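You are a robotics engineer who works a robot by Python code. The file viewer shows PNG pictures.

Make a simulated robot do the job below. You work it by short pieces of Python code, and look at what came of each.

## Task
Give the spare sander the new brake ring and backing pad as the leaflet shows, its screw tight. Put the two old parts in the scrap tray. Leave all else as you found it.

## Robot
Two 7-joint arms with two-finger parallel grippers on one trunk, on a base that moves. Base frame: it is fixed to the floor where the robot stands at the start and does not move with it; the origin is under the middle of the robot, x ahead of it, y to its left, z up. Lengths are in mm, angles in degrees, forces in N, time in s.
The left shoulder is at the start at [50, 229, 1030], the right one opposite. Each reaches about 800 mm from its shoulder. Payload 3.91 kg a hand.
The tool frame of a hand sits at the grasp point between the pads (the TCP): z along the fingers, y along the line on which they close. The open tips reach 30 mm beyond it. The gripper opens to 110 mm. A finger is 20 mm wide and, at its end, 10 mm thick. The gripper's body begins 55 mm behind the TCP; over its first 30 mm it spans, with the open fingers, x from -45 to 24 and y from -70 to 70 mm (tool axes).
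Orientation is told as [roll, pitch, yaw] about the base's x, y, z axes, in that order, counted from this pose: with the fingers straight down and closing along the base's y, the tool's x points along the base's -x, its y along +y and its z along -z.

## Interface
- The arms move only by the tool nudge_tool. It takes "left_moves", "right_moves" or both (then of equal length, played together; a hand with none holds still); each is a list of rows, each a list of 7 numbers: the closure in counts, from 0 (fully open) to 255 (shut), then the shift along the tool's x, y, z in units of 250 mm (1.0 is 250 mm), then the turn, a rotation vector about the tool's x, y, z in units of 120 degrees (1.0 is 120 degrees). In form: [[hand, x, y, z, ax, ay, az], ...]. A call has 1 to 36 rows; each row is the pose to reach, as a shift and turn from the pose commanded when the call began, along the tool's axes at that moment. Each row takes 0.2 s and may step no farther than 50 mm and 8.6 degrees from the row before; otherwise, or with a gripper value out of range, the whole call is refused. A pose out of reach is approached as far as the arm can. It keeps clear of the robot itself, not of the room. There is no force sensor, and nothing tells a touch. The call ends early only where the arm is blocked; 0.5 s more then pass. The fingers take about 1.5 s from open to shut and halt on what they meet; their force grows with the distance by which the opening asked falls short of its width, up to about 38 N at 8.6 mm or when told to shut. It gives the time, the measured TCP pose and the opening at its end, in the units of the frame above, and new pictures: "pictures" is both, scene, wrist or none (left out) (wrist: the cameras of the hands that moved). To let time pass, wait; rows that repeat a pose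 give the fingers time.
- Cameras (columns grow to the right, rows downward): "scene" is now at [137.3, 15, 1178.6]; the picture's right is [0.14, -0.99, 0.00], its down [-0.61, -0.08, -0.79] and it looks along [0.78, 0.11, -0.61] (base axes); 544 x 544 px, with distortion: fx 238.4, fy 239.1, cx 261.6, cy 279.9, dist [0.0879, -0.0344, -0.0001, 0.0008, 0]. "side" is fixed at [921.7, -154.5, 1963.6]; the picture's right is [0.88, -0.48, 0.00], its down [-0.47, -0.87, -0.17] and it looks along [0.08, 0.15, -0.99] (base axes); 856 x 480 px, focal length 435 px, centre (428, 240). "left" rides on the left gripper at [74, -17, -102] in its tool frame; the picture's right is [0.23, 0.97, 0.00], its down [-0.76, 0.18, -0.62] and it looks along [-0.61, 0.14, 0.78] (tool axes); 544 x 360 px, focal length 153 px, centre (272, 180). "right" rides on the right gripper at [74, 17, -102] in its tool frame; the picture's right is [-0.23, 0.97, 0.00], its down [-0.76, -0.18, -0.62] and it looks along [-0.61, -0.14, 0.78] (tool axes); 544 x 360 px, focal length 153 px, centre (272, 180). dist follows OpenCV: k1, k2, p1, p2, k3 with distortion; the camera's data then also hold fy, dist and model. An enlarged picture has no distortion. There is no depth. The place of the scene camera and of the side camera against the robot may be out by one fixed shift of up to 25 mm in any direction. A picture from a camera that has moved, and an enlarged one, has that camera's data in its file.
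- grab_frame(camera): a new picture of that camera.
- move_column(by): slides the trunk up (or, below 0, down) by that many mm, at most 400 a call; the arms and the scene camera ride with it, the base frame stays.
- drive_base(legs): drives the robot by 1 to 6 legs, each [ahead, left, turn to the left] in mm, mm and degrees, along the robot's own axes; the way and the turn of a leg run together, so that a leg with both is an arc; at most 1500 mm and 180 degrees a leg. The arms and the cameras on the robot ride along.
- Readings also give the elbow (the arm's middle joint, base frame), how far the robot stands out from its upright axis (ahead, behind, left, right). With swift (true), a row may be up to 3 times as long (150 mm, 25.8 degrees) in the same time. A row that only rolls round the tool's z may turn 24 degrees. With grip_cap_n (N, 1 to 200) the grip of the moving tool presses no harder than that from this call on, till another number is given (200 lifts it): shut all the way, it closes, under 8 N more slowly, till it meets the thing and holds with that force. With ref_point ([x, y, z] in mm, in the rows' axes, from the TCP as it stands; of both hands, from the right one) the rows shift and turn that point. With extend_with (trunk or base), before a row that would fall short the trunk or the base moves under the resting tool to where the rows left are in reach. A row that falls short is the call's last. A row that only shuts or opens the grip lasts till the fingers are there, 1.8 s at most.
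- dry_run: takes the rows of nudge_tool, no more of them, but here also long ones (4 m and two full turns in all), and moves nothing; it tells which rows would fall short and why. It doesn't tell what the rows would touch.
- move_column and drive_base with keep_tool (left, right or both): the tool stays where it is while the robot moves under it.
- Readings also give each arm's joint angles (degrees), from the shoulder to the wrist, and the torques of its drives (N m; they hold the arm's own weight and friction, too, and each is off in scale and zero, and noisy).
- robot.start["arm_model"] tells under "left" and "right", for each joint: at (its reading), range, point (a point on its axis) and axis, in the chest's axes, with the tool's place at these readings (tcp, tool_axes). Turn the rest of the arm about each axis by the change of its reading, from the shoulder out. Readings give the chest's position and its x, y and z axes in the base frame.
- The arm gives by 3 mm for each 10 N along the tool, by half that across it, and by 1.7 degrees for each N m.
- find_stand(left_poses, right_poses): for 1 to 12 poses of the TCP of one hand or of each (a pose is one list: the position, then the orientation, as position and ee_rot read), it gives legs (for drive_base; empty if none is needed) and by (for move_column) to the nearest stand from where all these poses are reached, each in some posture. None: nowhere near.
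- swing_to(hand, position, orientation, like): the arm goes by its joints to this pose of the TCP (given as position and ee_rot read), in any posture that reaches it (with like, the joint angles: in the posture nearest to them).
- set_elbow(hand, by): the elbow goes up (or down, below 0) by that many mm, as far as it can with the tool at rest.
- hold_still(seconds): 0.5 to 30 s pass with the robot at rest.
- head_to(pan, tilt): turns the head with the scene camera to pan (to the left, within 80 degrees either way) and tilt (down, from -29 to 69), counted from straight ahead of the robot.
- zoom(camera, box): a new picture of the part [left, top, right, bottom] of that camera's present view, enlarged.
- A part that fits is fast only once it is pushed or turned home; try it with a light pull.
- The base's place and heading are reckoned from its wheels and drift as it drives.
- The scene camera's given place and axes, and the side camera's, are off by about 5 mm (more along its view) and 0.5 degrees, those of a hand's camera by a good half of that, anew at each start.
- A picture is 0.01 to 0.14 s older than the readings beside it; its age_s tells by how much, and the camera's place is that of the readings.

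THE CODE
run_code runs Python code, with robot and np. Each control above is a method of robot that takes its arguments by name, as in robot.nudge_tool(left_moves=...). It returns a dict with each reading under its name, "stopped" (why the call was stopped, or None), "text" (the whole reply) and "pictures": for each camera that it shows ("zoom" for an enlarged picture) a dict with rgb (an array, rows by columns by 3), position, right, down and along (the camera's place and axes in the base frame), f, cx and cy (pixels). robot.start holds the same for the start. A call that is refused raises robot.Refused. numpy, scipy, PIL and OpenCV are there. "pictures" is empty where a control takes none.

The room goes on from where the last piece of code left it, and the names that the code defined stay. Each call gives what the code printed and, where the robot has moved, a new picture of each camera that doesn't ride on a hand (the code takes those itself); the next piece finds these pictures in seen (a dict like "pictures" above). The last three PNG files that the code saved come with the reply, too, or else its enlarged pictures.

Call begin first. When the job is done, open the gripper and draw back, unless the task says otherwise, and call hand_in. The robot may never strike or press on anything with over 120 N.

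Request:
begin()

```text
The code runs in /workdir/runs/start0.
t: 0.0
left_position: [437.6, 315.2, 960.2]
left_ee_rot: [0.1, 0.0, -0.1]
left_gripper_width: 109.8
left_joint angles: [-35.4, 128.4, 38.9, 102.1, 119.3, -81.1, 33.6]
left_joint torques: [10.23, 6.67, 5.95, -2.86, -0.03, 0.03, -0.08]
left_elbow: [177.9, 465.8, 1184.0]
right_position: [287.8, -343.4, 1012.8]
right_ee_rot: [0.0, 0.0, 0.0]
right_gripper_width: 110.1
right_joint angles: [12.1, 114.0, 12.7, 125.5, -56.0, 95.5, -142.7]
right_joint torques: [4.04, 8.46, 4.81, -2.97, -0.01, -0.07, 0.01]
right_elbow: [42.8, -511.9, 1164.4]
trunk travel left (down, up): [-250.0, 253.0]
robot x, y, heading: [-0.5, 1.1, 0.1]
stands out: [485.0, 295.0, 539.0, 584.0]
chest position: [0.2, -0.5, 1029.9]
chest axes: [[1.0, 0.0, 0.0], [0.0, 1.0, 0.0], [0.0, 0.0, 1.0]]
head pan, tilt: [7.9, 37.7]
at 0 s; pictures: scene, side
```

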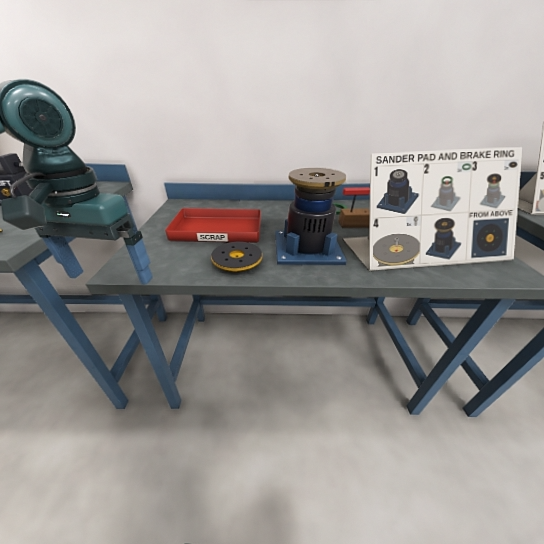

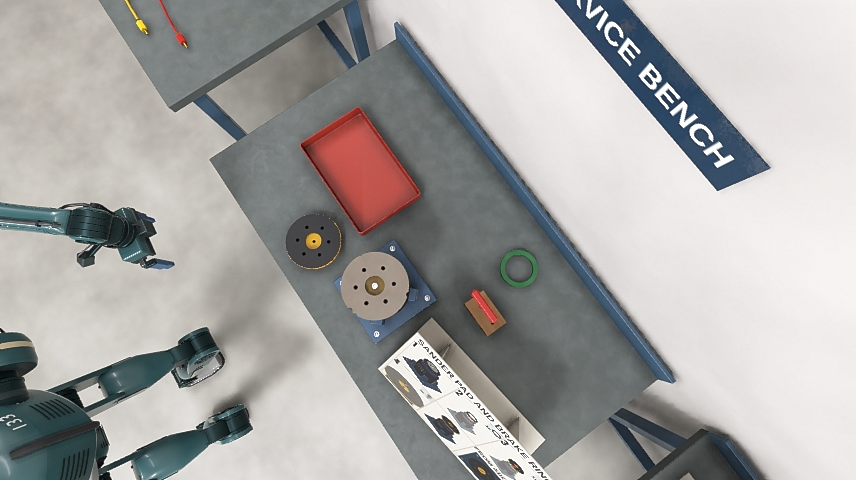

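```python
from PIL import Image
import cv2, json
def save(p,name):
    Image.fromarray(np.asarray(p['rgb']).astype(np.uint8)).save(name)
r=robot.zoom(camera='scene',box=[365,140,525,280]); save(r['pictures']['zoom'],'a.png')
print(r['text'])
r=robot.zoom(camera='scene',box=[250,150,390,290]); save(r['pictures']['zoom'],'b.png')
r=robot.zoom(camera='side',box=[270,180,560,360]); save(r['pictures']['zoom'],'c.png')
print(robot.start.keys())
print(robot.start['arm_model'])
print({k:v for k,v in robot.start['pictures']['scene'].items() if k!='rgb'})
print({k:v for k,v in robot.start['pictures']['side'].items() if k!='rgb'})
```

```text
3.64 times; it has an f, cx and cy of its own
dict_keys(['stopped', 'text', 't', 'left_position', 'left_ee_rot', 'left_gripper_width', 'left_joint angles', 'left_joint torques', 'left_elbow', 'right_position', 'right_ee_rot', 'right_gripper_width', 'right_joint angles', 'right_joint torques', 'right_elbow', 'trunk travel left (down, up)', 'robot x, y, heading', 'stands out', 'chest position', 'chest axes', 'head pan, tilt', 'pictures', 'arm_model'])
{'left': {'at': [-35.36, 128.35, 38.88, 102.15, 119.32, -81.1, 33.57], 'range': [[-66.0, 170.0], [-23.0, 147.0], [-147.0, 147.0], [2.0, 144.0], [-164.0, 164.0], [-115.0, 115.0], [-172.0, 172.0]], 'point': [[50.0, 164.6, 0.0], [50.0, 229.0, 0.0], [83.4, 301.9, 47.1], [179.7, 464.3, 155.9], [269.7, 425.6, 150.7], [437.7, 314.3, 119.2], [437.7, 314.3, 64.2]], 'axis': [[0.0, -1.0, 0.0], [0.8155, 0.0, -0.5787], [-0.3591, -0.7842, -0.506], [0.1586, 0.483, -0.8611], [-0.8236, 0.5458, 0.1545], [-0.5525, -0.8335, -0.0006], [-0.0006, -0.0004, 1.0]], 'slides': [False, False, False, False, False, False, False], 'tcp': [437.8, 314.4, -70.8], 'tool_axes': [[-1.0, -0.0006, -0.0006], [-0.0006, 1.0, 0.0004], [0.0006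, 0.0004, -1.0]]}, 'right': {'at': [12.13, 113.96, 12.73, 125.52, -56.0, 95.54, -142.66], 'range': [[-66.0, 170.0], [-23.0, 147.0], [-147.0, 147.0], [2.0, 144.0], [-164.0, 164.0], [-115.0, 115.0], [-172.0, 172.0]], 'point': [[50.0, -164.6, 0.0], [50.0, -229.0, 0.0], [42.1, -314.0, 36.9], [41.8, -510.5, 131.1], [126.9, -466.4, 151.5], [288.4, -343.2, 171.2], [288.4, -343.2, 116.2]], 'axis': [[0.0, -1.0, 0.0], [-0.9777, 0.0, -0.2101], [-0.0853, -0.9139, 0.397], [-0.4028, 0.3961, 0.8252], [0.7913, 0.6037, 0.0965], [-0.6066, 0.795, 0.0], [0.0, 0.0, -1.0]], 'slides': [False, False, False, False, False, False, False], 'tcp': [288.4, -343.2, -18.8], 'tool_axes': [[-1.0, -0.0001, 0.0], [-0.0001, 1.0, 0.0], [0.0, 0.0, -1.0]]}}
{'position': array([ 137.3,   15. , 1178.6]), 'right': array([ 0.1376, -0.9905,  0.    ]), 'down': array([-0.6059, -0.0842, -0.791 ]), 'along': array([ 0.7835,  0.1089, -0.6118]), 'f': 238.4, 'cx': 261.6, 'cy': 279.9, 'fy': 239.1, 'dist': array([ 0.0879, -0.0344, -0.0001,  0.0008,  0.    ]), 'model': 'radial', 'age_s': 0.044}
{'position': array([ 921.7, -154.5, 1963.6]), 'right': array([ 0.8789, -0.477 ,  0.    ]), 'down': array([-0.4701, -0.8662, -0.1691]), 'along': array([ 0.0807,  0.1487, -0.9856]), 'f': 435.3, 'cx': 428.0, 'cy': 240.0, 'age_s': 0.059}
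at 0 s; pictures: a.png, b.png, c.png
```

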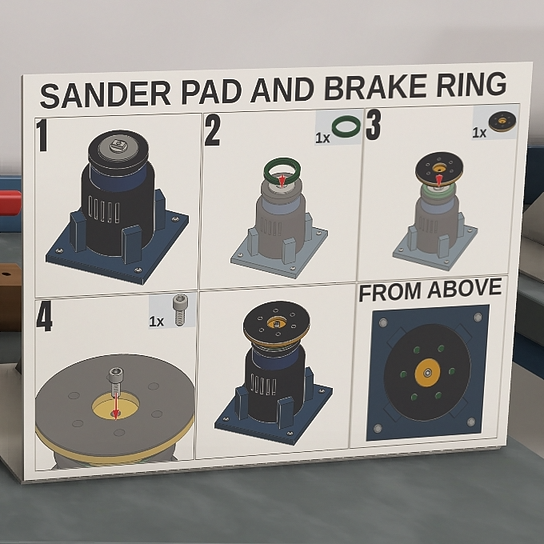

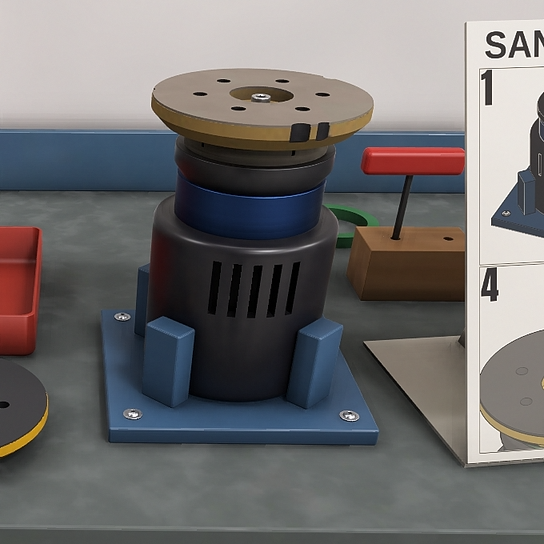

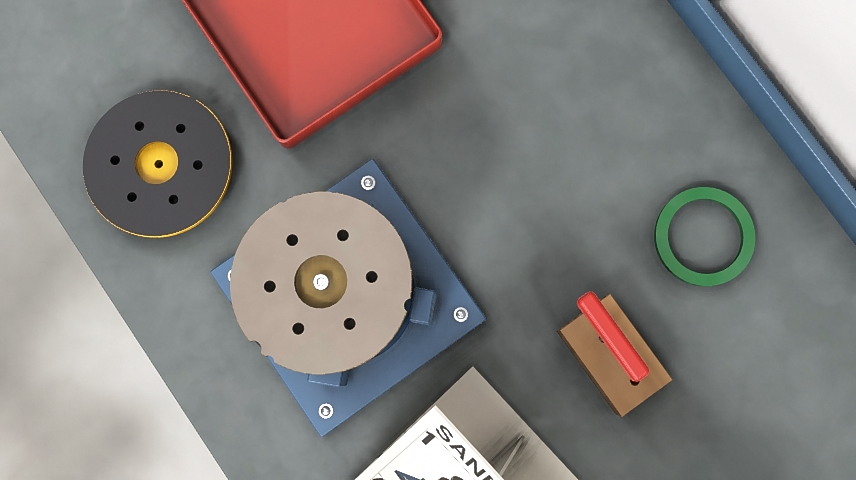

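```python
def Z(cam,box,name=None):
    r=robot.zoom(camera=cam,box=box); p=r['pictures']['zoom']
    if name: save(p,name)
    return p
p1=Z('scene',[370,170,430,230],'a.png')
p2=Z('scene',[418,165,518,225],'b.png')
p3=Z('scene',[365,210,430,275],'c.png')
print(p1['f'],p1['cx'],p1['cy'],p1['rgb'].shape)
```

```text
2222.2 -974.4 991.3 (544, 544, 3)
at 0 s; pictures: a.png, b.png, c.png
```

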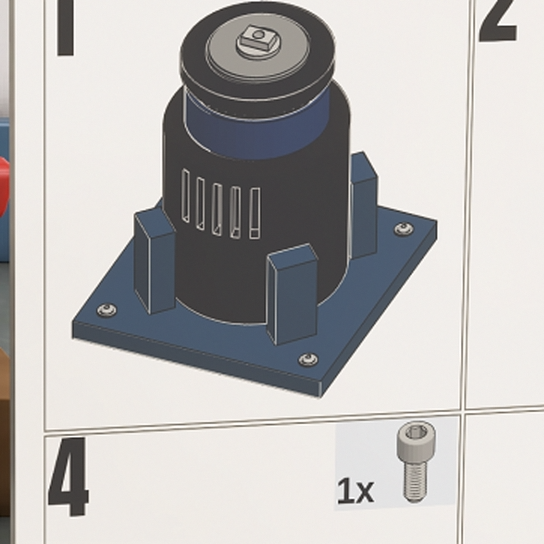

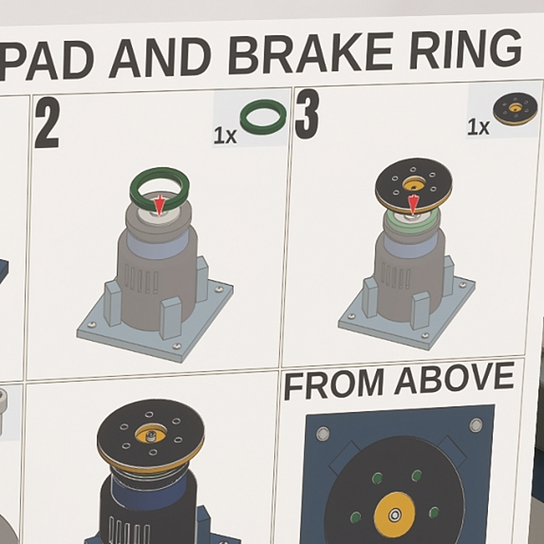

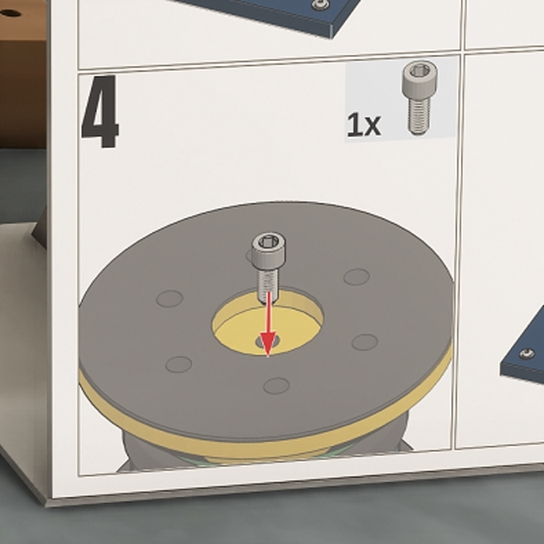

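```python
p1=Z('scene',[418,205,518,275],'a.png')
p2=Z('scene',[280,155,355,230],'b.png')
p3=Z('side',[335,245,420,325],'c.png')
```

```text
at 0 s; pictures: a.png, b.png, c.png
```

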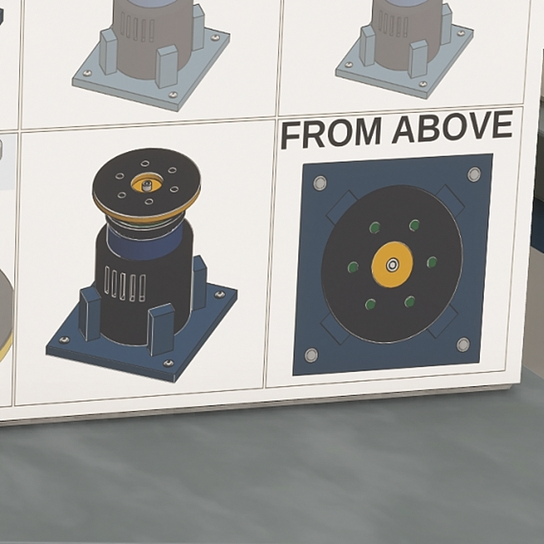

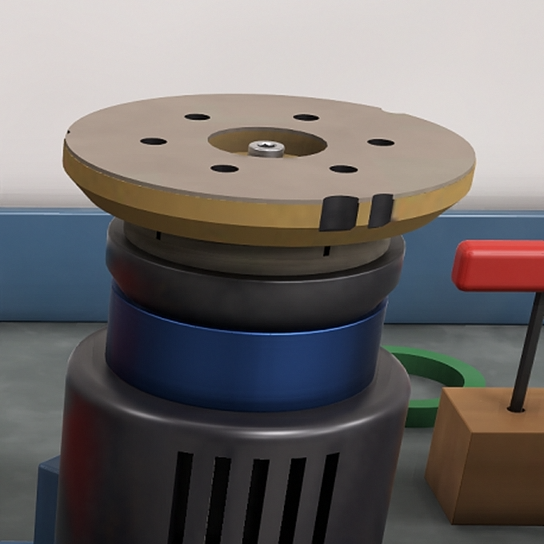

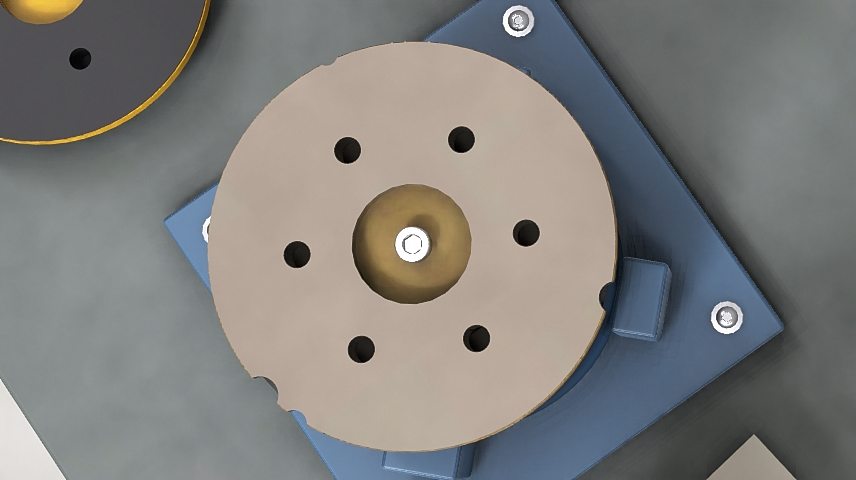

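```python
r=robot.head_to(pan=-50,tilt=25); save(r['pictures']['scene'],'a.png')
r=robot.head_to(pan=55,tilt=25); save(r['pictures']['scene'],'b.png')
r=robot.head_to(pan=0,tilt=25); print(r['text'])
```

```text
t: 5.5
left_position: [437.6, 315.2, 960.2]
left_ee_rot: [0.1, 0.0, -0.1]
left_gripper_width: 109.8
left_joint angles: [-35.4, 128.4, 38.9, 102.1, 119.3, -81.1, 33.6]
left_joint torques: [10.23, 6.64, 6.01, -2.93, -0.02, 0.03, -0.06]
left_elbow: [177.9, 465.8, 1184.0]
right_position: [287.8, -343.4, 1012.8]
right_ee_rot: [0.0, 0.0, 0.0]
right_gripper_width: 110.1
right_joint angles: [12.1, 114.0, 12.7, 125.5, -56.0, 95.5, -142.7]
right_joint torques: [4.07, 8.61, 5.14, -3.04, 0.02, -0.09, 0.01]
right_elbow: [42.8, -511.9, 1164.4]
trunk travel left (down, up): [-250.0, 253.0]
robot x, y, heading: [-0.5, 1.1, 0.1]
stands out: [485.0, 295.0, 539.0, 584.0]
chest position: [0.2, -0.5, 1029.9]
chest axes: [[1.0, 0.0, 0.0], [0.0, 1.0, 0.0], [0.0, 0.0, 1.0]]
head pan, tilt: [0.1, 25.0]
at 6 s; pictures: scene, side, a.png, b.png
```

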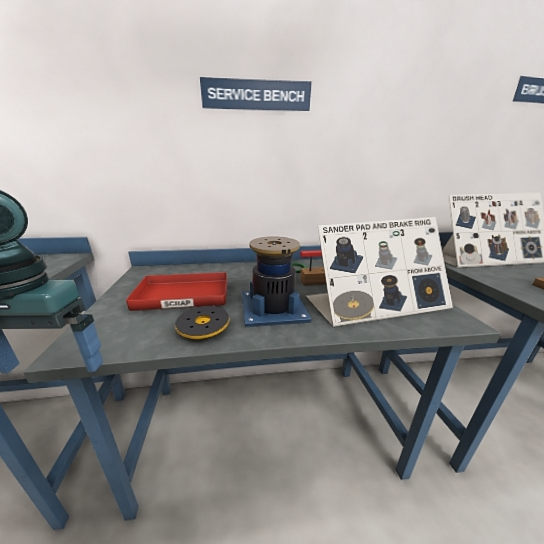

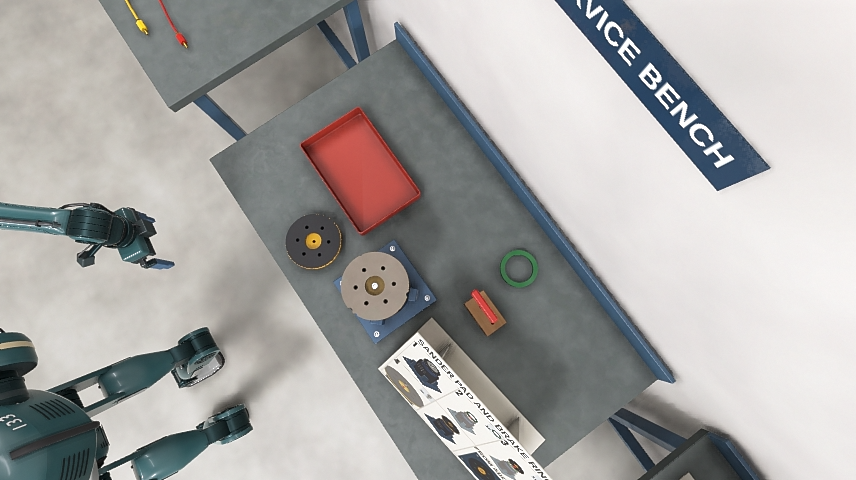

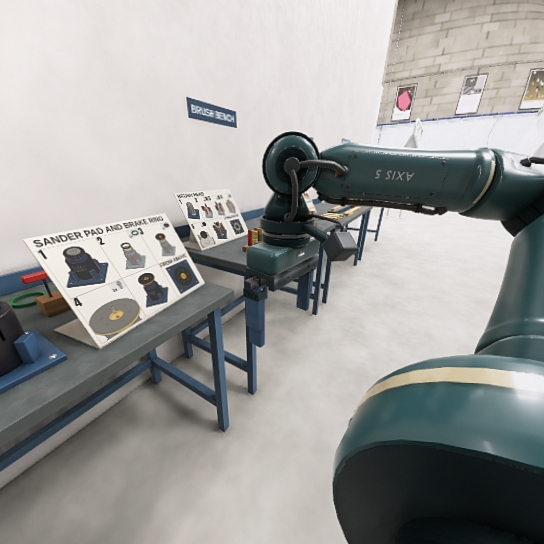

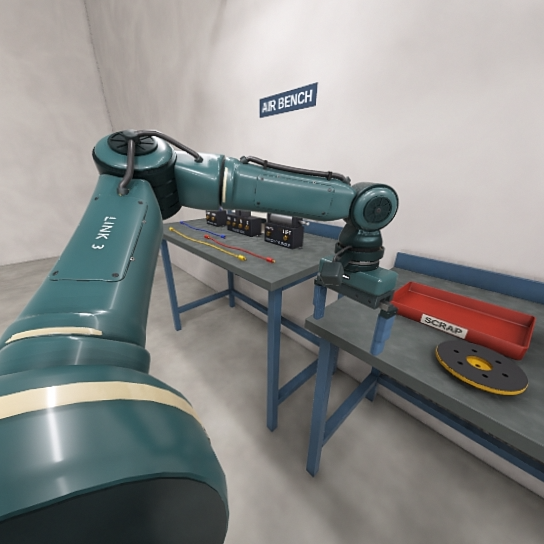

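```python
from scipy.spatial.transform import Rotation as Rot
np.set_printoptions(precision=1,suppress=True,linewidth=160)
def ray(p,u,v):
    f=p['f']; fy=p.get('fy',f)
    if p.get('dist') is not None and np.any(np.asarray(p['dist'])!=0):
        K=np.array([[f,0,p['cx']],[0,fy,p['cy']],[0,0,1.]])
        xy=cv2.undistortPoints(np.array([[[u,v]]],float),K,np.asarray(p['dist'],float))[0,0]
    else: xy=[(u-p['cx'])/f,(v-p['cy'])/fy]
    d=np.asarray(p['right'])*xy[0]+np.asarray(p['down'])*xy[1]+np.asarray(p['along'])
    return np.asarray(p['position'],float),d/np.linalg.norm(d)
def onz(p,u,v,z):
    o,d=ray(p,u,v); return o+d*(z-o[2])/d[2]
def proj(p,X):
    X=np.atleast_2d(np.asarray(X,float))-p['position']
    c=np.c_[X@p['right'],X@p['down'],X@p['along']]
    x=c[:,0]/c[:,2];y=c[:,1]/c[:,2]
    if p.get('dist') is not None:
        k=p['dist'];r2=x*x+y*y;s=1+k[0]*r2+k[1]*r2*r2+k[4]*r2**3
        x,y=x*s+2*k[2]*x*y+k[3]*(r2+2*x*x),y*s+k[2]*(r2+2*y*y)+2*k[3]*x*y
    return np.c_[x*p['f']+p['cx'],y*p.get('fy',p['f'])+p['cy']]
def tri(*obs):
    A=np.zeros((3,3));b=np.zeros(3);rs=[]
    for p,u,v in obs:
        o,d=ray(p,u,v);M=np.eye(3)-np.outer(d,d);A+=M;b+=M@o;rs.append((o,M))
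    X=np.linalg.solve(A,b)
    return X,[round(float(np.linalg.norm(M@(X-o))),1) for o,M in rs]
S0=robot.start['pictures']['scene'];D0=robot.start['pictures']['side']
print('screw',tri((p2,266,146),(p3,412,244)))
print('pad hole',tri((p2,224,168),(p3,297,254)), tri((p2,343,168),(p3,361,349)))
print('newpad',tri((S0,236.5,254),(D0,314,241)))
print('table corner FL',tri((S0,87,285),(D0,210,159)))
print('handle',tri((S0,345,191),(D0,475,293)))
print('plate FL',tri((S0,277,259),(D0,334,272)))
print('plate FR',tri((S0,346,261),(D0,377,341)))
print('tray FL',tri((S0,166,231),(D0,301,144)))
print('tray FR',tri((S0,259,232),(D0,361,233)))
```

```text
screw (array([848.9, -40.3, 998.6]), [2.5, 2.5])
pad hole (array([ 810.1,  -23.6, 1000.3]), [2.5, 2.5]) (array([ 815.2,  -65.8, 1000.6]), [2.4, 2.4])
newpad (array([742.8, 171.8, 795.7]), [4.4, 4.4])
table corner FL (array([578. , 538.7, 766.7]), [4.6, 4.6])
handle (array([1047.5, -160.7,  898.2]), [2.6, 2.6])
plate FL (array([751.9,  60.1, 785.5]), [7.2, 7.2])
plate FR (array([ 770.2, -150.9,  782.7]), [0.5, 0.5])
tray FL (array([832.7, 433.5, 807.7]), [4.0, 4.0])
tray FR (array([866.5, 123.7, 811.7]), [1.5, 1.5])
at 6 s; pictures: none, as the robot has not moved
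```

```python
c=onz(p3,412,244,1000)
print(c,'R pad',np.linalg.norm(onz(p3,617,244,1000)-c),'R recess',np.linalg.norm(onz(p3,471,244,1000)-c),'head R',np.linalg.norm(onz(p3,430,244,1000)-c),'hole',np.linalg.norm(onz(p3,526,233,1000)-c))
for uv in [(200,360),(235,420)]: print(onz(D0,*uv,150))
for n,uv in dict(FL=(210,159),BL=(397,40),BR=(660,382),front=(420,479),ring=(519,268)).items(): print(n,onz(D0,*uv,772))
q1=Z('side',[445,240,555,345],'a.png')
q2=Z('scene',[285,230,345,290],'b.png')
q3=Z('side',[270,200,360,280],'c.png')
```

```text
[ 848.7  -43.  1000. ] R pad 75.37806868428156 R recess 21.694175865232282 head R 6.6185621283758955 hole 42.05789366569894
[ 27.  126.2 150. ]
[  56.8 -151.   150. ]
FL [582.  530.8 772. ]
BL [1228.9  607.6  772. ]
BR [1374.8 -598.8  772. ]
front [ 707.8 -506.   772. ]
ring [1201.8 -162.6  772. ]
at 6 s; pictures: a.png, b.png, c.png
```

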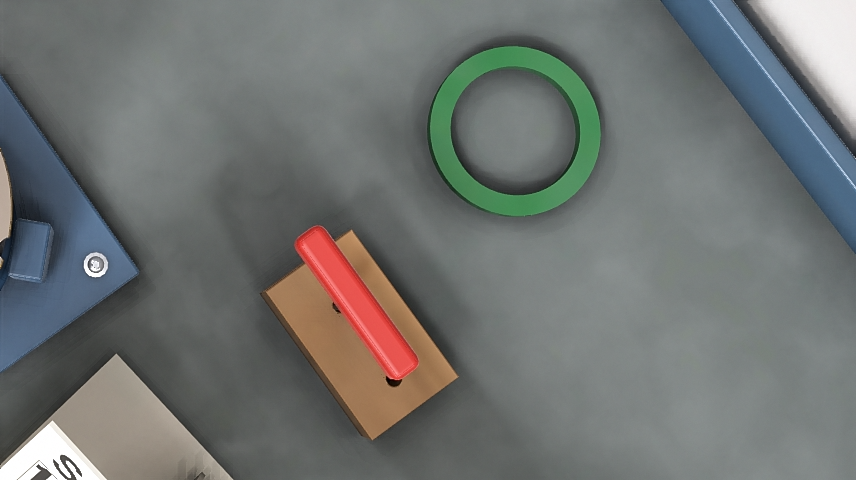

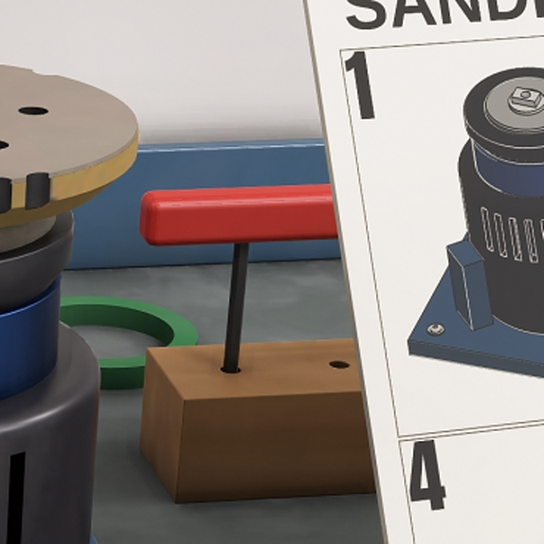

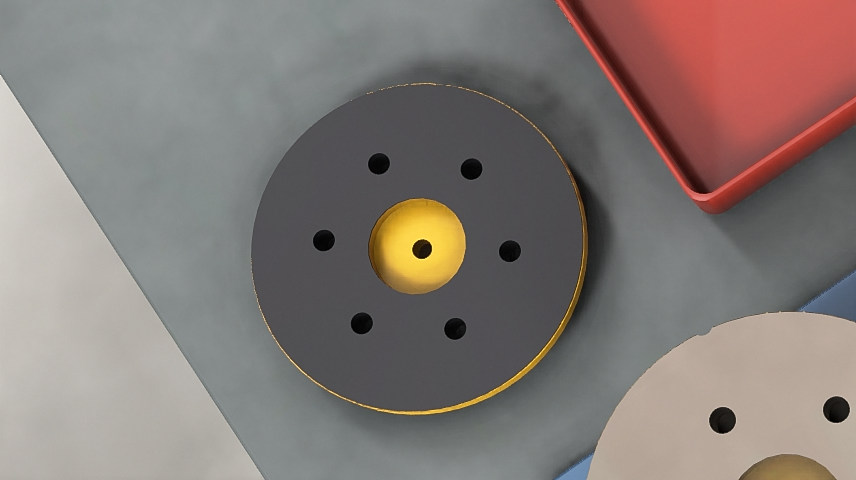

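```python
print('ring',np.linalg.norm(onz(q1,430,130,785)-onz(q1,601,130,785)),np.linalg.norm(onz(q1,451,130,785)-onz(q1,579,130,785)),onz(q1,515,130,785))
print('handle',onz(q1,307,233,905),onz(q1,408,372,905),np.linalg.norm(onz(q1,296,243,905)-onz(q1,322,226,905)))
print('hole2',tri((q1,394,380),(q2,340,364)),'hole1',tri((q1,339,307),(q2,231,370)))
print('block corners',tri((q1,262,293),(q2,182,400)),tri((q1,352,230),(q2,146,348)))
print('block bottom',onz(q2,175,502,772))
q=Z('side',[0,280,300,480],'a.png')
r=robot.head_to(pan=0,tilt=69); save(r['pictures']['scene'],'b.png')
r=robot.grab_frame(camera='left'); save(r['pictures']['left'],'c.png')
```

```text
ring 101.61713955344653 76.06429159556248 [1198.1 -163.5  785. ]
handle [1045.5 -157.2  905. ] [1056.3 -245.4  905. ] 16.541048357571484
hole2 (array([1058.2, -250.1,  822.4]), [2.5, 2.5]) hole1 (array([1051.1, -199.7,  822.3]), [2.8, 2.8])
block corners (array([1016.5, -172. ,  822.7]), [2.8, 2.8]) (array([1079.2, -165.5,  821.4]), [2.8, 2.8])
block bottom [1019.1 -170.3  772. ]
at 7 s; pictures: scene, side, a.png, b.png, c.png
```

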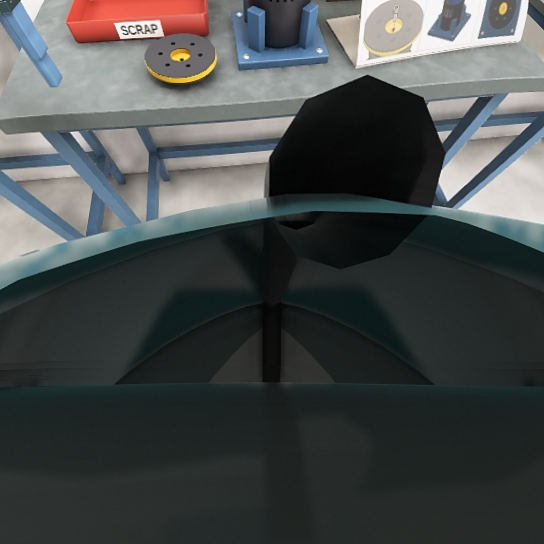

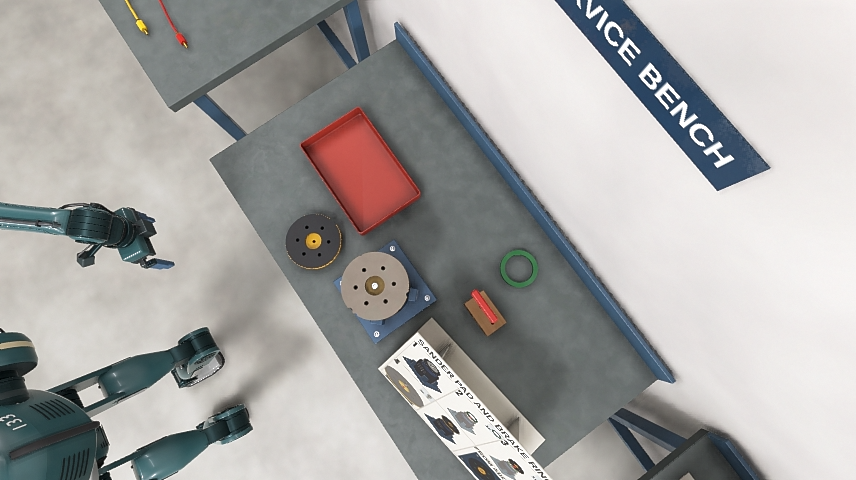

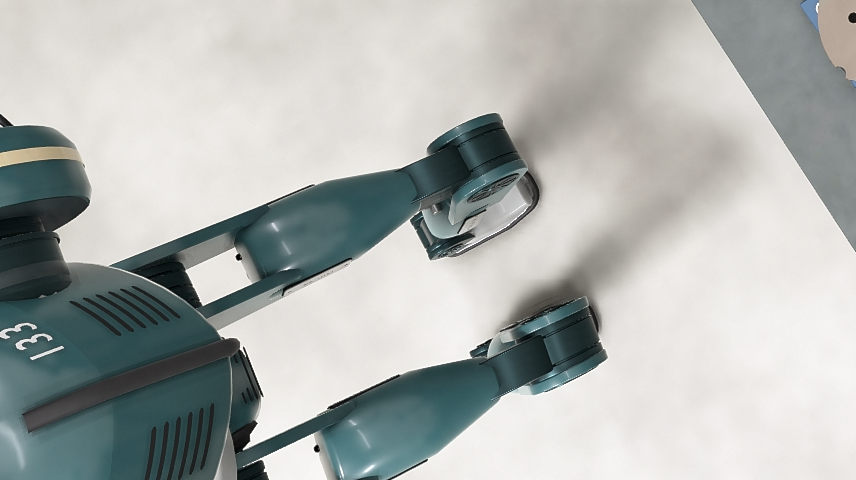

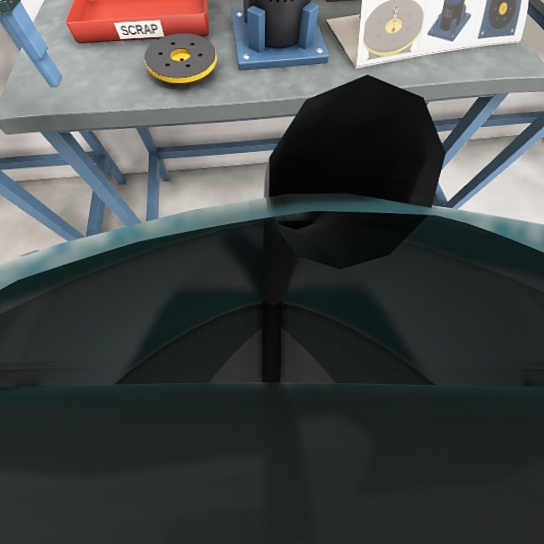

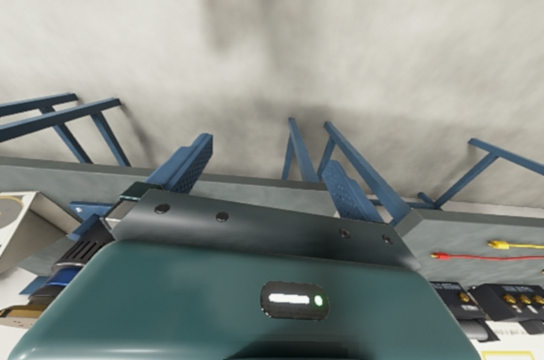

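```python
R0=np.diag([-1.,1,-1])
def RM(rpy): return Rot.from_euler('xyz',rpy,degrees=True).as_matrix()@R0
def RPY(R): return Rot.from_matrix(R@R0.T).as_euler('xyz',degrees=True)
ST={}
def upd(r):
    for k,v in r.items():
        if k not in('pictures','text'): ST[k]=v
    if r.get('stopped'): print('STOPPED:',r['stopped'])
    return r
upd(robot.hold_still(seconds=0.5))
G={'left':0,'right':0}
def pos(h): return np.array(ST[h+'_position'],float)
def rot(h): return RM(ST[h+'_ee_rot'])
def cnt(w): return float(np.clip(255*(1-w/110.),0,255))
def show(*hs):
    for h in hs or ('left','right'):
        print(h,pos(h),np.array(ST[h+'_ee_rot']),'w',ST[h+'_gripper_width'],'q',np.array(ST[h+'_joint angles']),'el',np.array(ST[h+'_elbow']))
def mkrows(h,dp,dR,g,n):
    # dp base-frame shift, dR base-frame rotation vector (deg)
    R=rot(h); a=R.T@np.asarray(dp,float)/250; b=R.T@np.asarray(dR,float)/120
    return [[g]+list(a*(i+1)/n)+list(b*(i+1)/n) for i in range(n)]
def rel(h,dp=(0,0,0),dR=(0,0,0),w=None,mm=30,deg=7,hold=0,**kw):
    if w is not None: G[h]=cnt(w)
    dp=np.asarray(dp,float);dR=np.asarray(dR,float)
    n=max(1,int(np.ceil(np.linalg.norm(dp)/mm-1e-6)),int(np.ceil(np.linalg.norm(dR)/deg-1e-6)))
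    k=int(np.ceil(n/(36.-hold))); m=int(np.ceil(n/k))
    for i in range(k):
        rows=mkrows(h,dp/k,dR/k,G[h],m)
        if i==k-1: rows+= [rows[-1]]*hold
        r=upd(robot.nudge_tool(**{h+'_moves':rows},**kw))
        if r.get('stopped'): print(r['text'][:600]); break
    return r
def delta(h,p,R):
    dp=np.zeros(3) if p is None else np.asarray(p,float)-pos(h)
    if R is None: dR=np.zeros(3)
    else:
        R=np.asarray(R,float)
        if R.shape==(3,): R=RM(R)
        dR=np.degrees(Rot.from_matrix(R@rot(h).T).as_rotvec())
    return dp,dR
def go(h,p=None,R=None,**kw):
    dp,dR=delta(h,p,R); return rel(h,dp,dR,**kw)
def dry(h,p=None,R=None,n=6):
    dp,dR=delta(h,p,R); r=robot.dry_run(**{h+'_moves':mkrows(h,dp,dR,G[h],n)}); print(r['text']); return r
def grip(h,w,**kw):
    G[h]=cnt(w); r=upd(robot.nudge_tool(**{h+'_moves':[[G[h],0,0,0,0,0,0]]*2},**kw)); return ST[h+'_gripper_width']
print('leaf TL',tri((S0,371,153),(D0,417,333)))
print('leaf BL',tri((S0,370,270),(D0,378,369)))
print('leaf foot back L',tri((S0,343,238),(D0,432,317)))
dry('left',[100,480,1000]); dry('right',[100,-480,1000])
```

```text
leaf TL (array([ 884.7, -173.6, 1045.5]), [2.8, 2.8])
leaf BL (array([ 739.2, -214.6,  777.3]), [0.9, 0.9])
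leaf foot back L (array([ 928.5, -164. ,  776.6]), [0.9, 0.9])
every row is in reach
right hand would fall short: row 6 (row 6: joint 6, 7 at its end (1 is at the shoulder); short by 37.0 mm and 0.0 degrees; another posture of the arm reaches the last pose; with extend_with the robot looks for a place from which the rows are in reach)
at 8 s; pictures: scene, side
```

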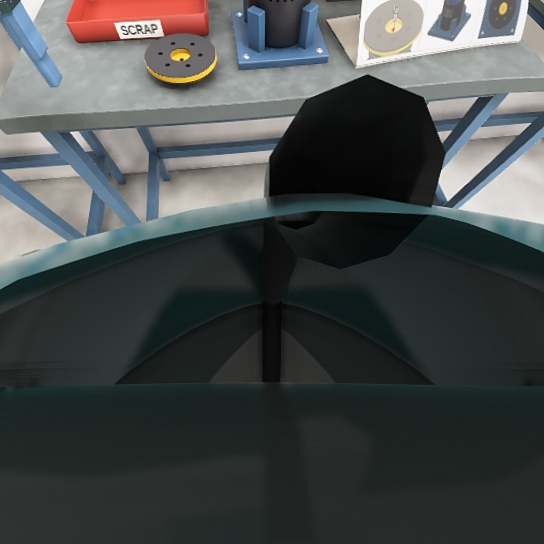

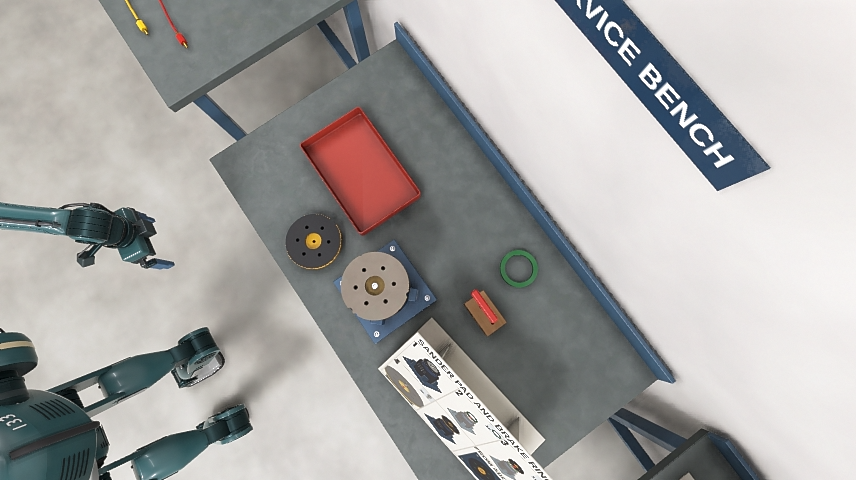

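```python
upd(robot.head_to(pan=0,tilt=35))
r=upd(robot.move_column(by=150)); show(); print(ST['chest position'],ST['trunk travel left (down, up)'])
go('left',[60,520,1130]); 
dry('right',[60,-600,1130],[0,0,-40])
go('right',[60,-600,1130],[0,0,-40])
show(); print(ST['stands out'],ST['chest position'])
```

```text
left [ 438.   313.8 1107.9] [ 0.1  0.  -0.1] w 109.8 q [-35.6 128.3  39.  102.2 119.2 -81.   33.7] el [ 178.4  463.4 1337.8]
right [ 288.7 -344.  1161.1] [0. 0. 0.] w 110.1 q [  12.2  113.8   12.6  125.6  -56.1   95.5 -142.6] el [  44.2 -512.1 1311.5]
[-0.5, -0.3, 1180.1] [-400.0, 103.0]
every row is in reach
left [  57.9  518.3 1130.5] [0. 0. 0.] w 109.8 q [  86.4  147.   -59.9  123.9  109.2 -111.1  -18.6] el [-195.9  411.6 1204.9]
right [  61.3 -600.9 1129.1] [ -0.1   0.1 -40. ] w 110.1 q [  72.   143.9  -64.2  106.3  -71.6   99.8 -172.6] el [-176.2 -424.2 1262.3]
[295.0, 295.0, 589.0, 662.0] [0.3, 0.5, 1180.4]
at 18 s; pictures: scene, side
```

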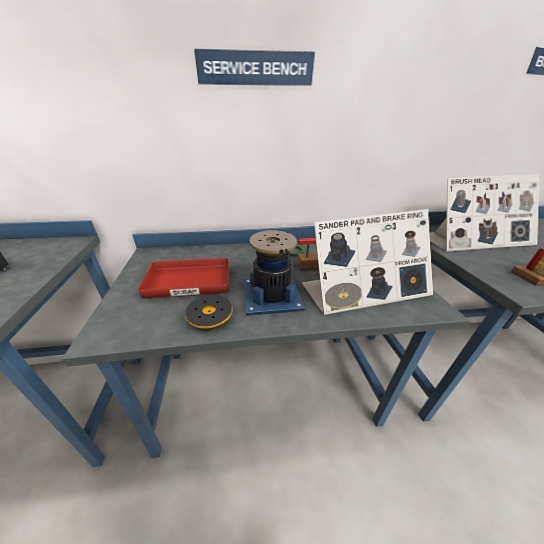

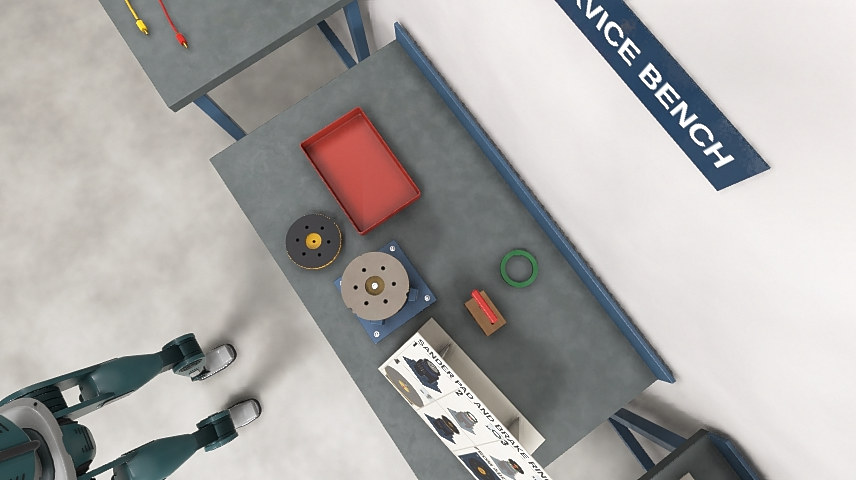

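```python
go('left',[200,560,1080],[0,0,-80]); show('left')
p=robot.grab_frame(camera='left')['pictures']['left']
im=np.asarray(p['rgb']).copy()
im=cv2.resize(im,None,fx=2,fy=2)
for x in (0,100,200,300):
    for z in (0,300,600,772,900):
        u,v=proj(p,[x,100,z])[0]*2
        cv2.circle(im,(int(u),int(v)),3,(255,0,0),-1); cv2.putText(im,f'{x},{z}',(int(u)+3,int(v)),0,0.35,(255,255,0))
Image.fromarray(im).save('a.png')
```

```text
left [ 200.2  560.6 1081. ] [  0.2  -0.2 -80. ] w 109.8 q [ 76.  121.9 -66.4 111.9 101.3 -97.8 -87.6] el [ -88.7  499.1 1224.9]
at 21 s; pictures: scene, side, a.png
```

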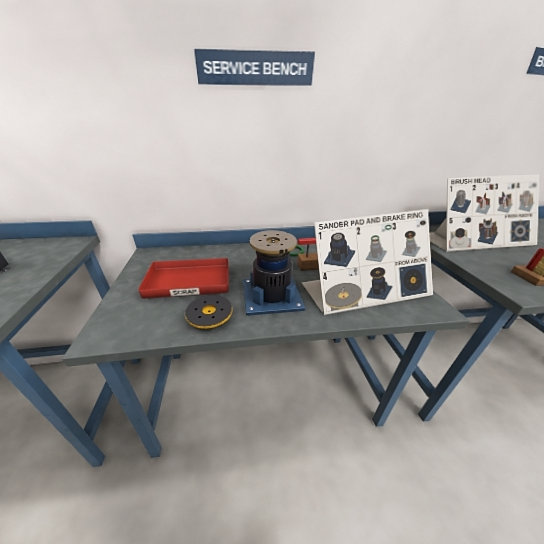

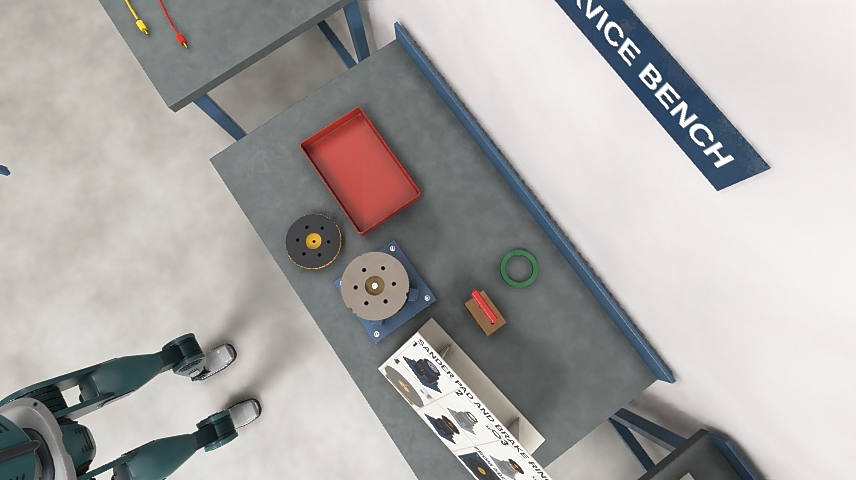

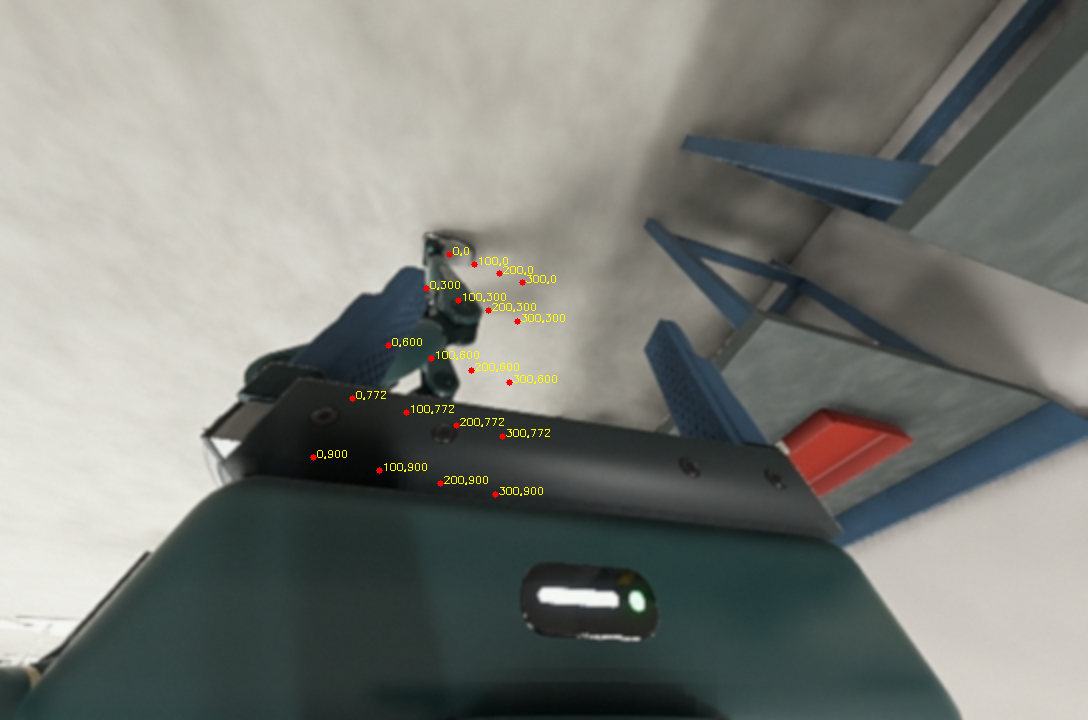

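```python
AM=robot.start['arm_model']
def fk(h,q=None,chest=None,axes=None):
    m=AM[h]; q=np.array(ST[h+'_joint angles'] if q is None else q,float)
    C=np.array(ST['chest position'] if chest is None else chest,float); A=np.array(ST['chest axes'] if axes is None else axes,float).T
    R=np.eye(3);t=np.zeros(3);pts=[]
    for i in range(7):
        a=np.array(m['axis'][i]);a=a/np.linalg.norm(a);p=np.array(m['point'][i])
        pts.append(R@p+t)
        Ri=Rot.from_rotvec(a*np.radians(q[i]-m['at'][i])).as_matrix()
        t=t+R@(p-Ri@p);R=R@Ri
    pts.append(R@np.array(m['tcp'])+t)
    return np.array([C+A@x for x in pts]),A@R@np.array(m['tool_axes']).T
print(fk('left')[0],fk('right')[0])
go('left',[300,380,1150],[0,0,-30])
go('right',[300,-380,1170],[0,0,-105]); show()
th=np.radians(6.9); EX=np.array([np.cos(th),np.sin(th),0]);EY=np.array([-np.sin(th),np.cos(th),0]);EZ=np.array([0,0,1.])
SC=np.array([849,-42,0.])
def T(u,v,z=0): return SC+u*EX+v*EY+z*EZ
def UV(p): d=np.asarray(p,float)-SC; return np.array([d@EX,d@EY,d[2]])
def walk(u,v,hd,**kw):
    x,y,h=ST['robot x, y, heading']; d=T(u,v)[:2]-[x,y]; c,s=np.cos(np.radians(h)),np.sin(np.radians(h))
    t0=ST['t']
    r=upd(robot.drive_base(legs=[[c*d[0]+s*d[1],-s*d[0]+c*d[1],0]],**kw))
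    print('walk',ST['robot x, y, heading'],'dt',ST['t']-t0)
    if abs(hd+6.9-ST['robot x, y, heading'][2])>1 and not r.get('stopped'):
        r=upd(robot.drive_base(legs=[[0,0,hd+6.9-ST['robot x, y, heading'][2]]],**kw))
    x,y,h=ST['robot x, y, heading']; print('at',UV([x,y,0]),h-6.9,'dt',ST['t']-t0)
    return r
r=walk(-620,0,12); r=walk(-530,0,12); show()
```

```text
[[  50.1  165.1 1180.7]
 [  50.1  229.5 1180.7]
 [   2.4  308.4 1192.6]
 [ -91.9  502.3 1224.3]
 [  -0.8  534.4 1241.4]
 [ 199.4  561.5 1269.6]
 [ 199.5  561.5 1214.6]
 [ 199.9  561.4 1079.6]] [[  50.1 -164.1 1180.7]
 [  50.1 -228.5 1180.7]
 [ -21.3 -283.3 1204.1]
 [-175.2 -425.7 1263.5]
 [-106.6 -492.2 1285.7]
 [  62.8 -600.8 1319.7]
 [  62.7 -600.8 1264.7]
 [  62.3 -600.7 1129.7]]
left [ 300.8  382.8 1150.1] [  0.    0.5 -30.2] w 109.8 q [  13.1  104.7   11.   121.   115.5 -102.9    3.4] el [  51.3  529.6 1265.8]
right [ 298.4 -378.8 1171.7] [  -0.2    0.2 -105. ] w 110.1 q [ 16.7 131.6  -4.5 119.4 -47.5  83.7 -56.1] el [   9.9 -462.6 1382.4]
walk [247.3, -122.4, -0.0] dt 2.1999999999999993
at [-608.1   -9.5    0. ] 11.799999999999999 dt 3.6999999999999993
walk [322.7, -101.0, 18.9] dt 1.4000000000000021
at [-529.6    4.7    0. ] 11.999999999999998 dt 1.4000000000000021
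left [ 484.9  355.9 1149.7] [ -0.1   0.4 -11.4] w 109.8 q [  13.1  104.7   11.   121.   115.5 -102.9    3.4] el [ 199.5  411.8 1266.5]
right [ 726.7 -364.2 1171.9] [ -0.2   0.3 -86.1] w 110.1 q [ 16.7 131.6  -4.4 119.4 -47.5  83.7 -56.2] el [ 479.5 -534.5 1381.3]
at 31 s; pictures: scene, side
```

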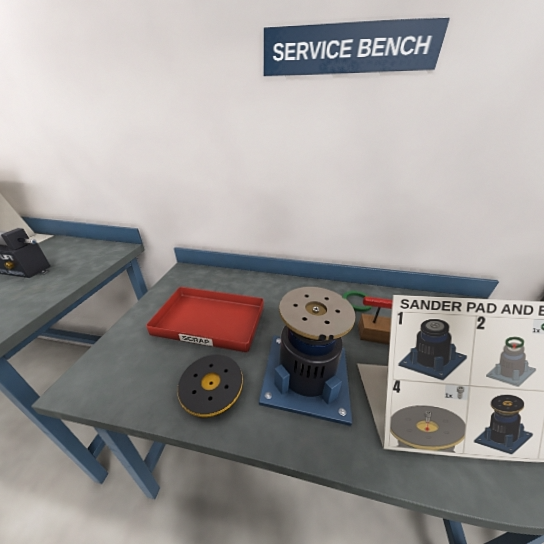

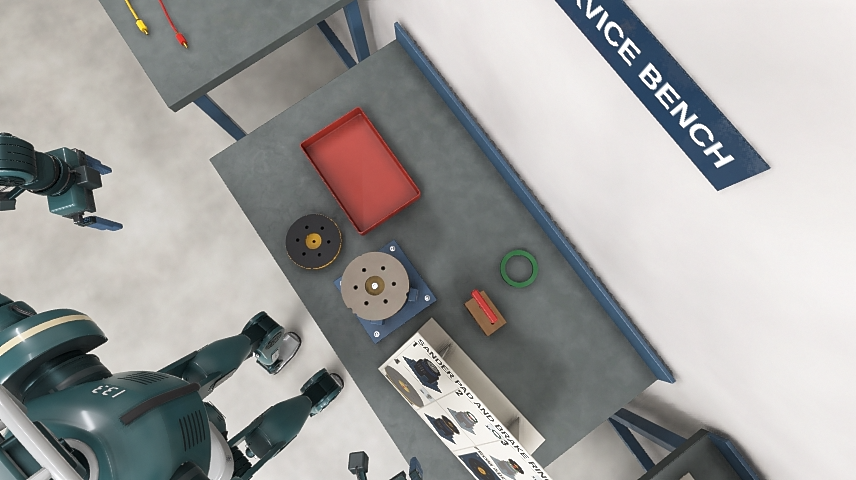

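```python
r=walk(-485,0,12); r=walk(-440,0,12); show()
r=upd(robot.head_to(pan=-25,tilt=40)); S=r['pictures']['scene']
c=proj(S,[800,-290,960])[0]; print(c)
pa=Z('scene',[c[0]-70,c[1]-70,c[0]+70,c[1]+70],'a.png')
```

```text
walk [371.0, -102.5, 19.1] dt 1.1999999999999993
at [-481.8   -2.6    0. ] 12.200000000000001 dt 1.1999999999999993
walk [410.2, -92.7, 19.0] dt 1.2000000000000028
at [-441.7    2.4    0. ] 12.1 dt 1.2000000000000028
left [ 572.8  365.  1148.9] [ -0.1   0.5 -11.5] w 109.8 q [  13.1  104.7   11.   121.   115.5 -102.9    3.4] el [ 292.   419.7 1267.1]
right [ 813.3 -356.1 1171. ] [ -0.2   0.3 -86.3] w 110.1 q [ 16.7 131.6  -4.4 119.4 -47.5  83.7 -56.2] el [ 568.8 -526.  1382. ]
[351.2 335.7]
at 35 s; pictures: scene, side, a.png
```

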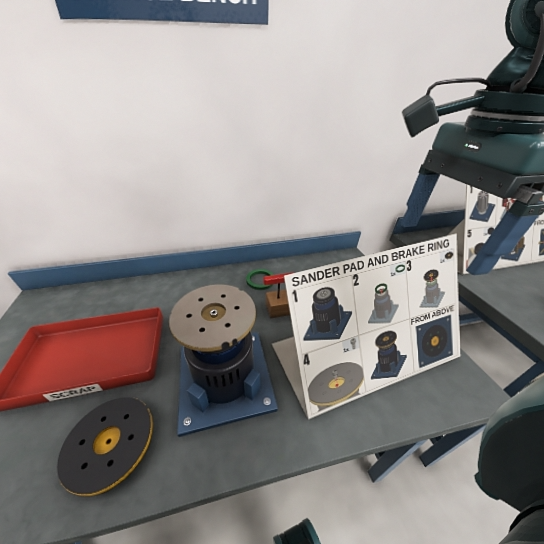

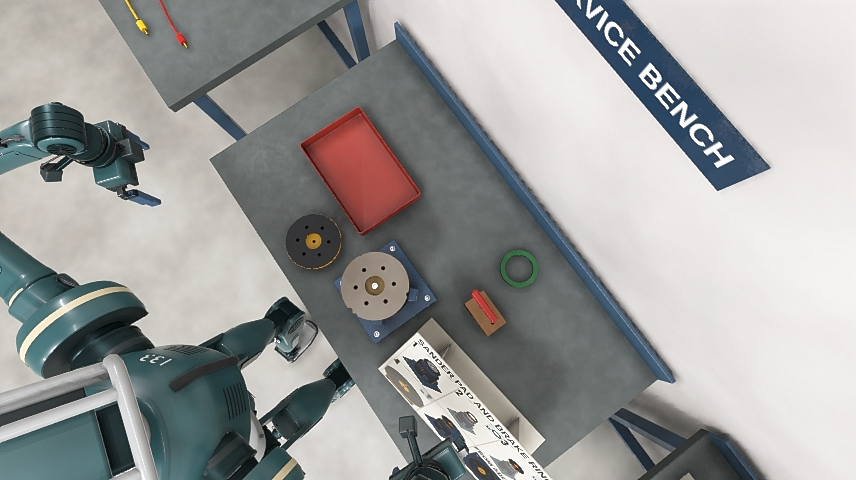

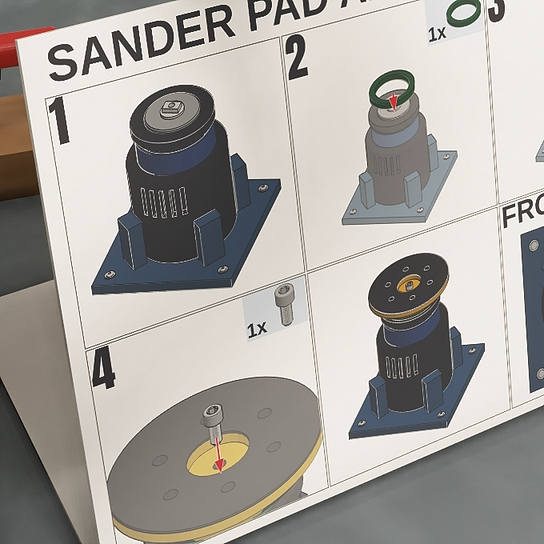

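```python
pa=Z('scene',[305,280,345,320],'a.png')
pa=Z('scene',[362,260,412,310],'b.png')
pa=Z('scene',[412,248,458,298],'c.png')
```

```text
at 35 s; pictures: a.png, b.png, c.png
```

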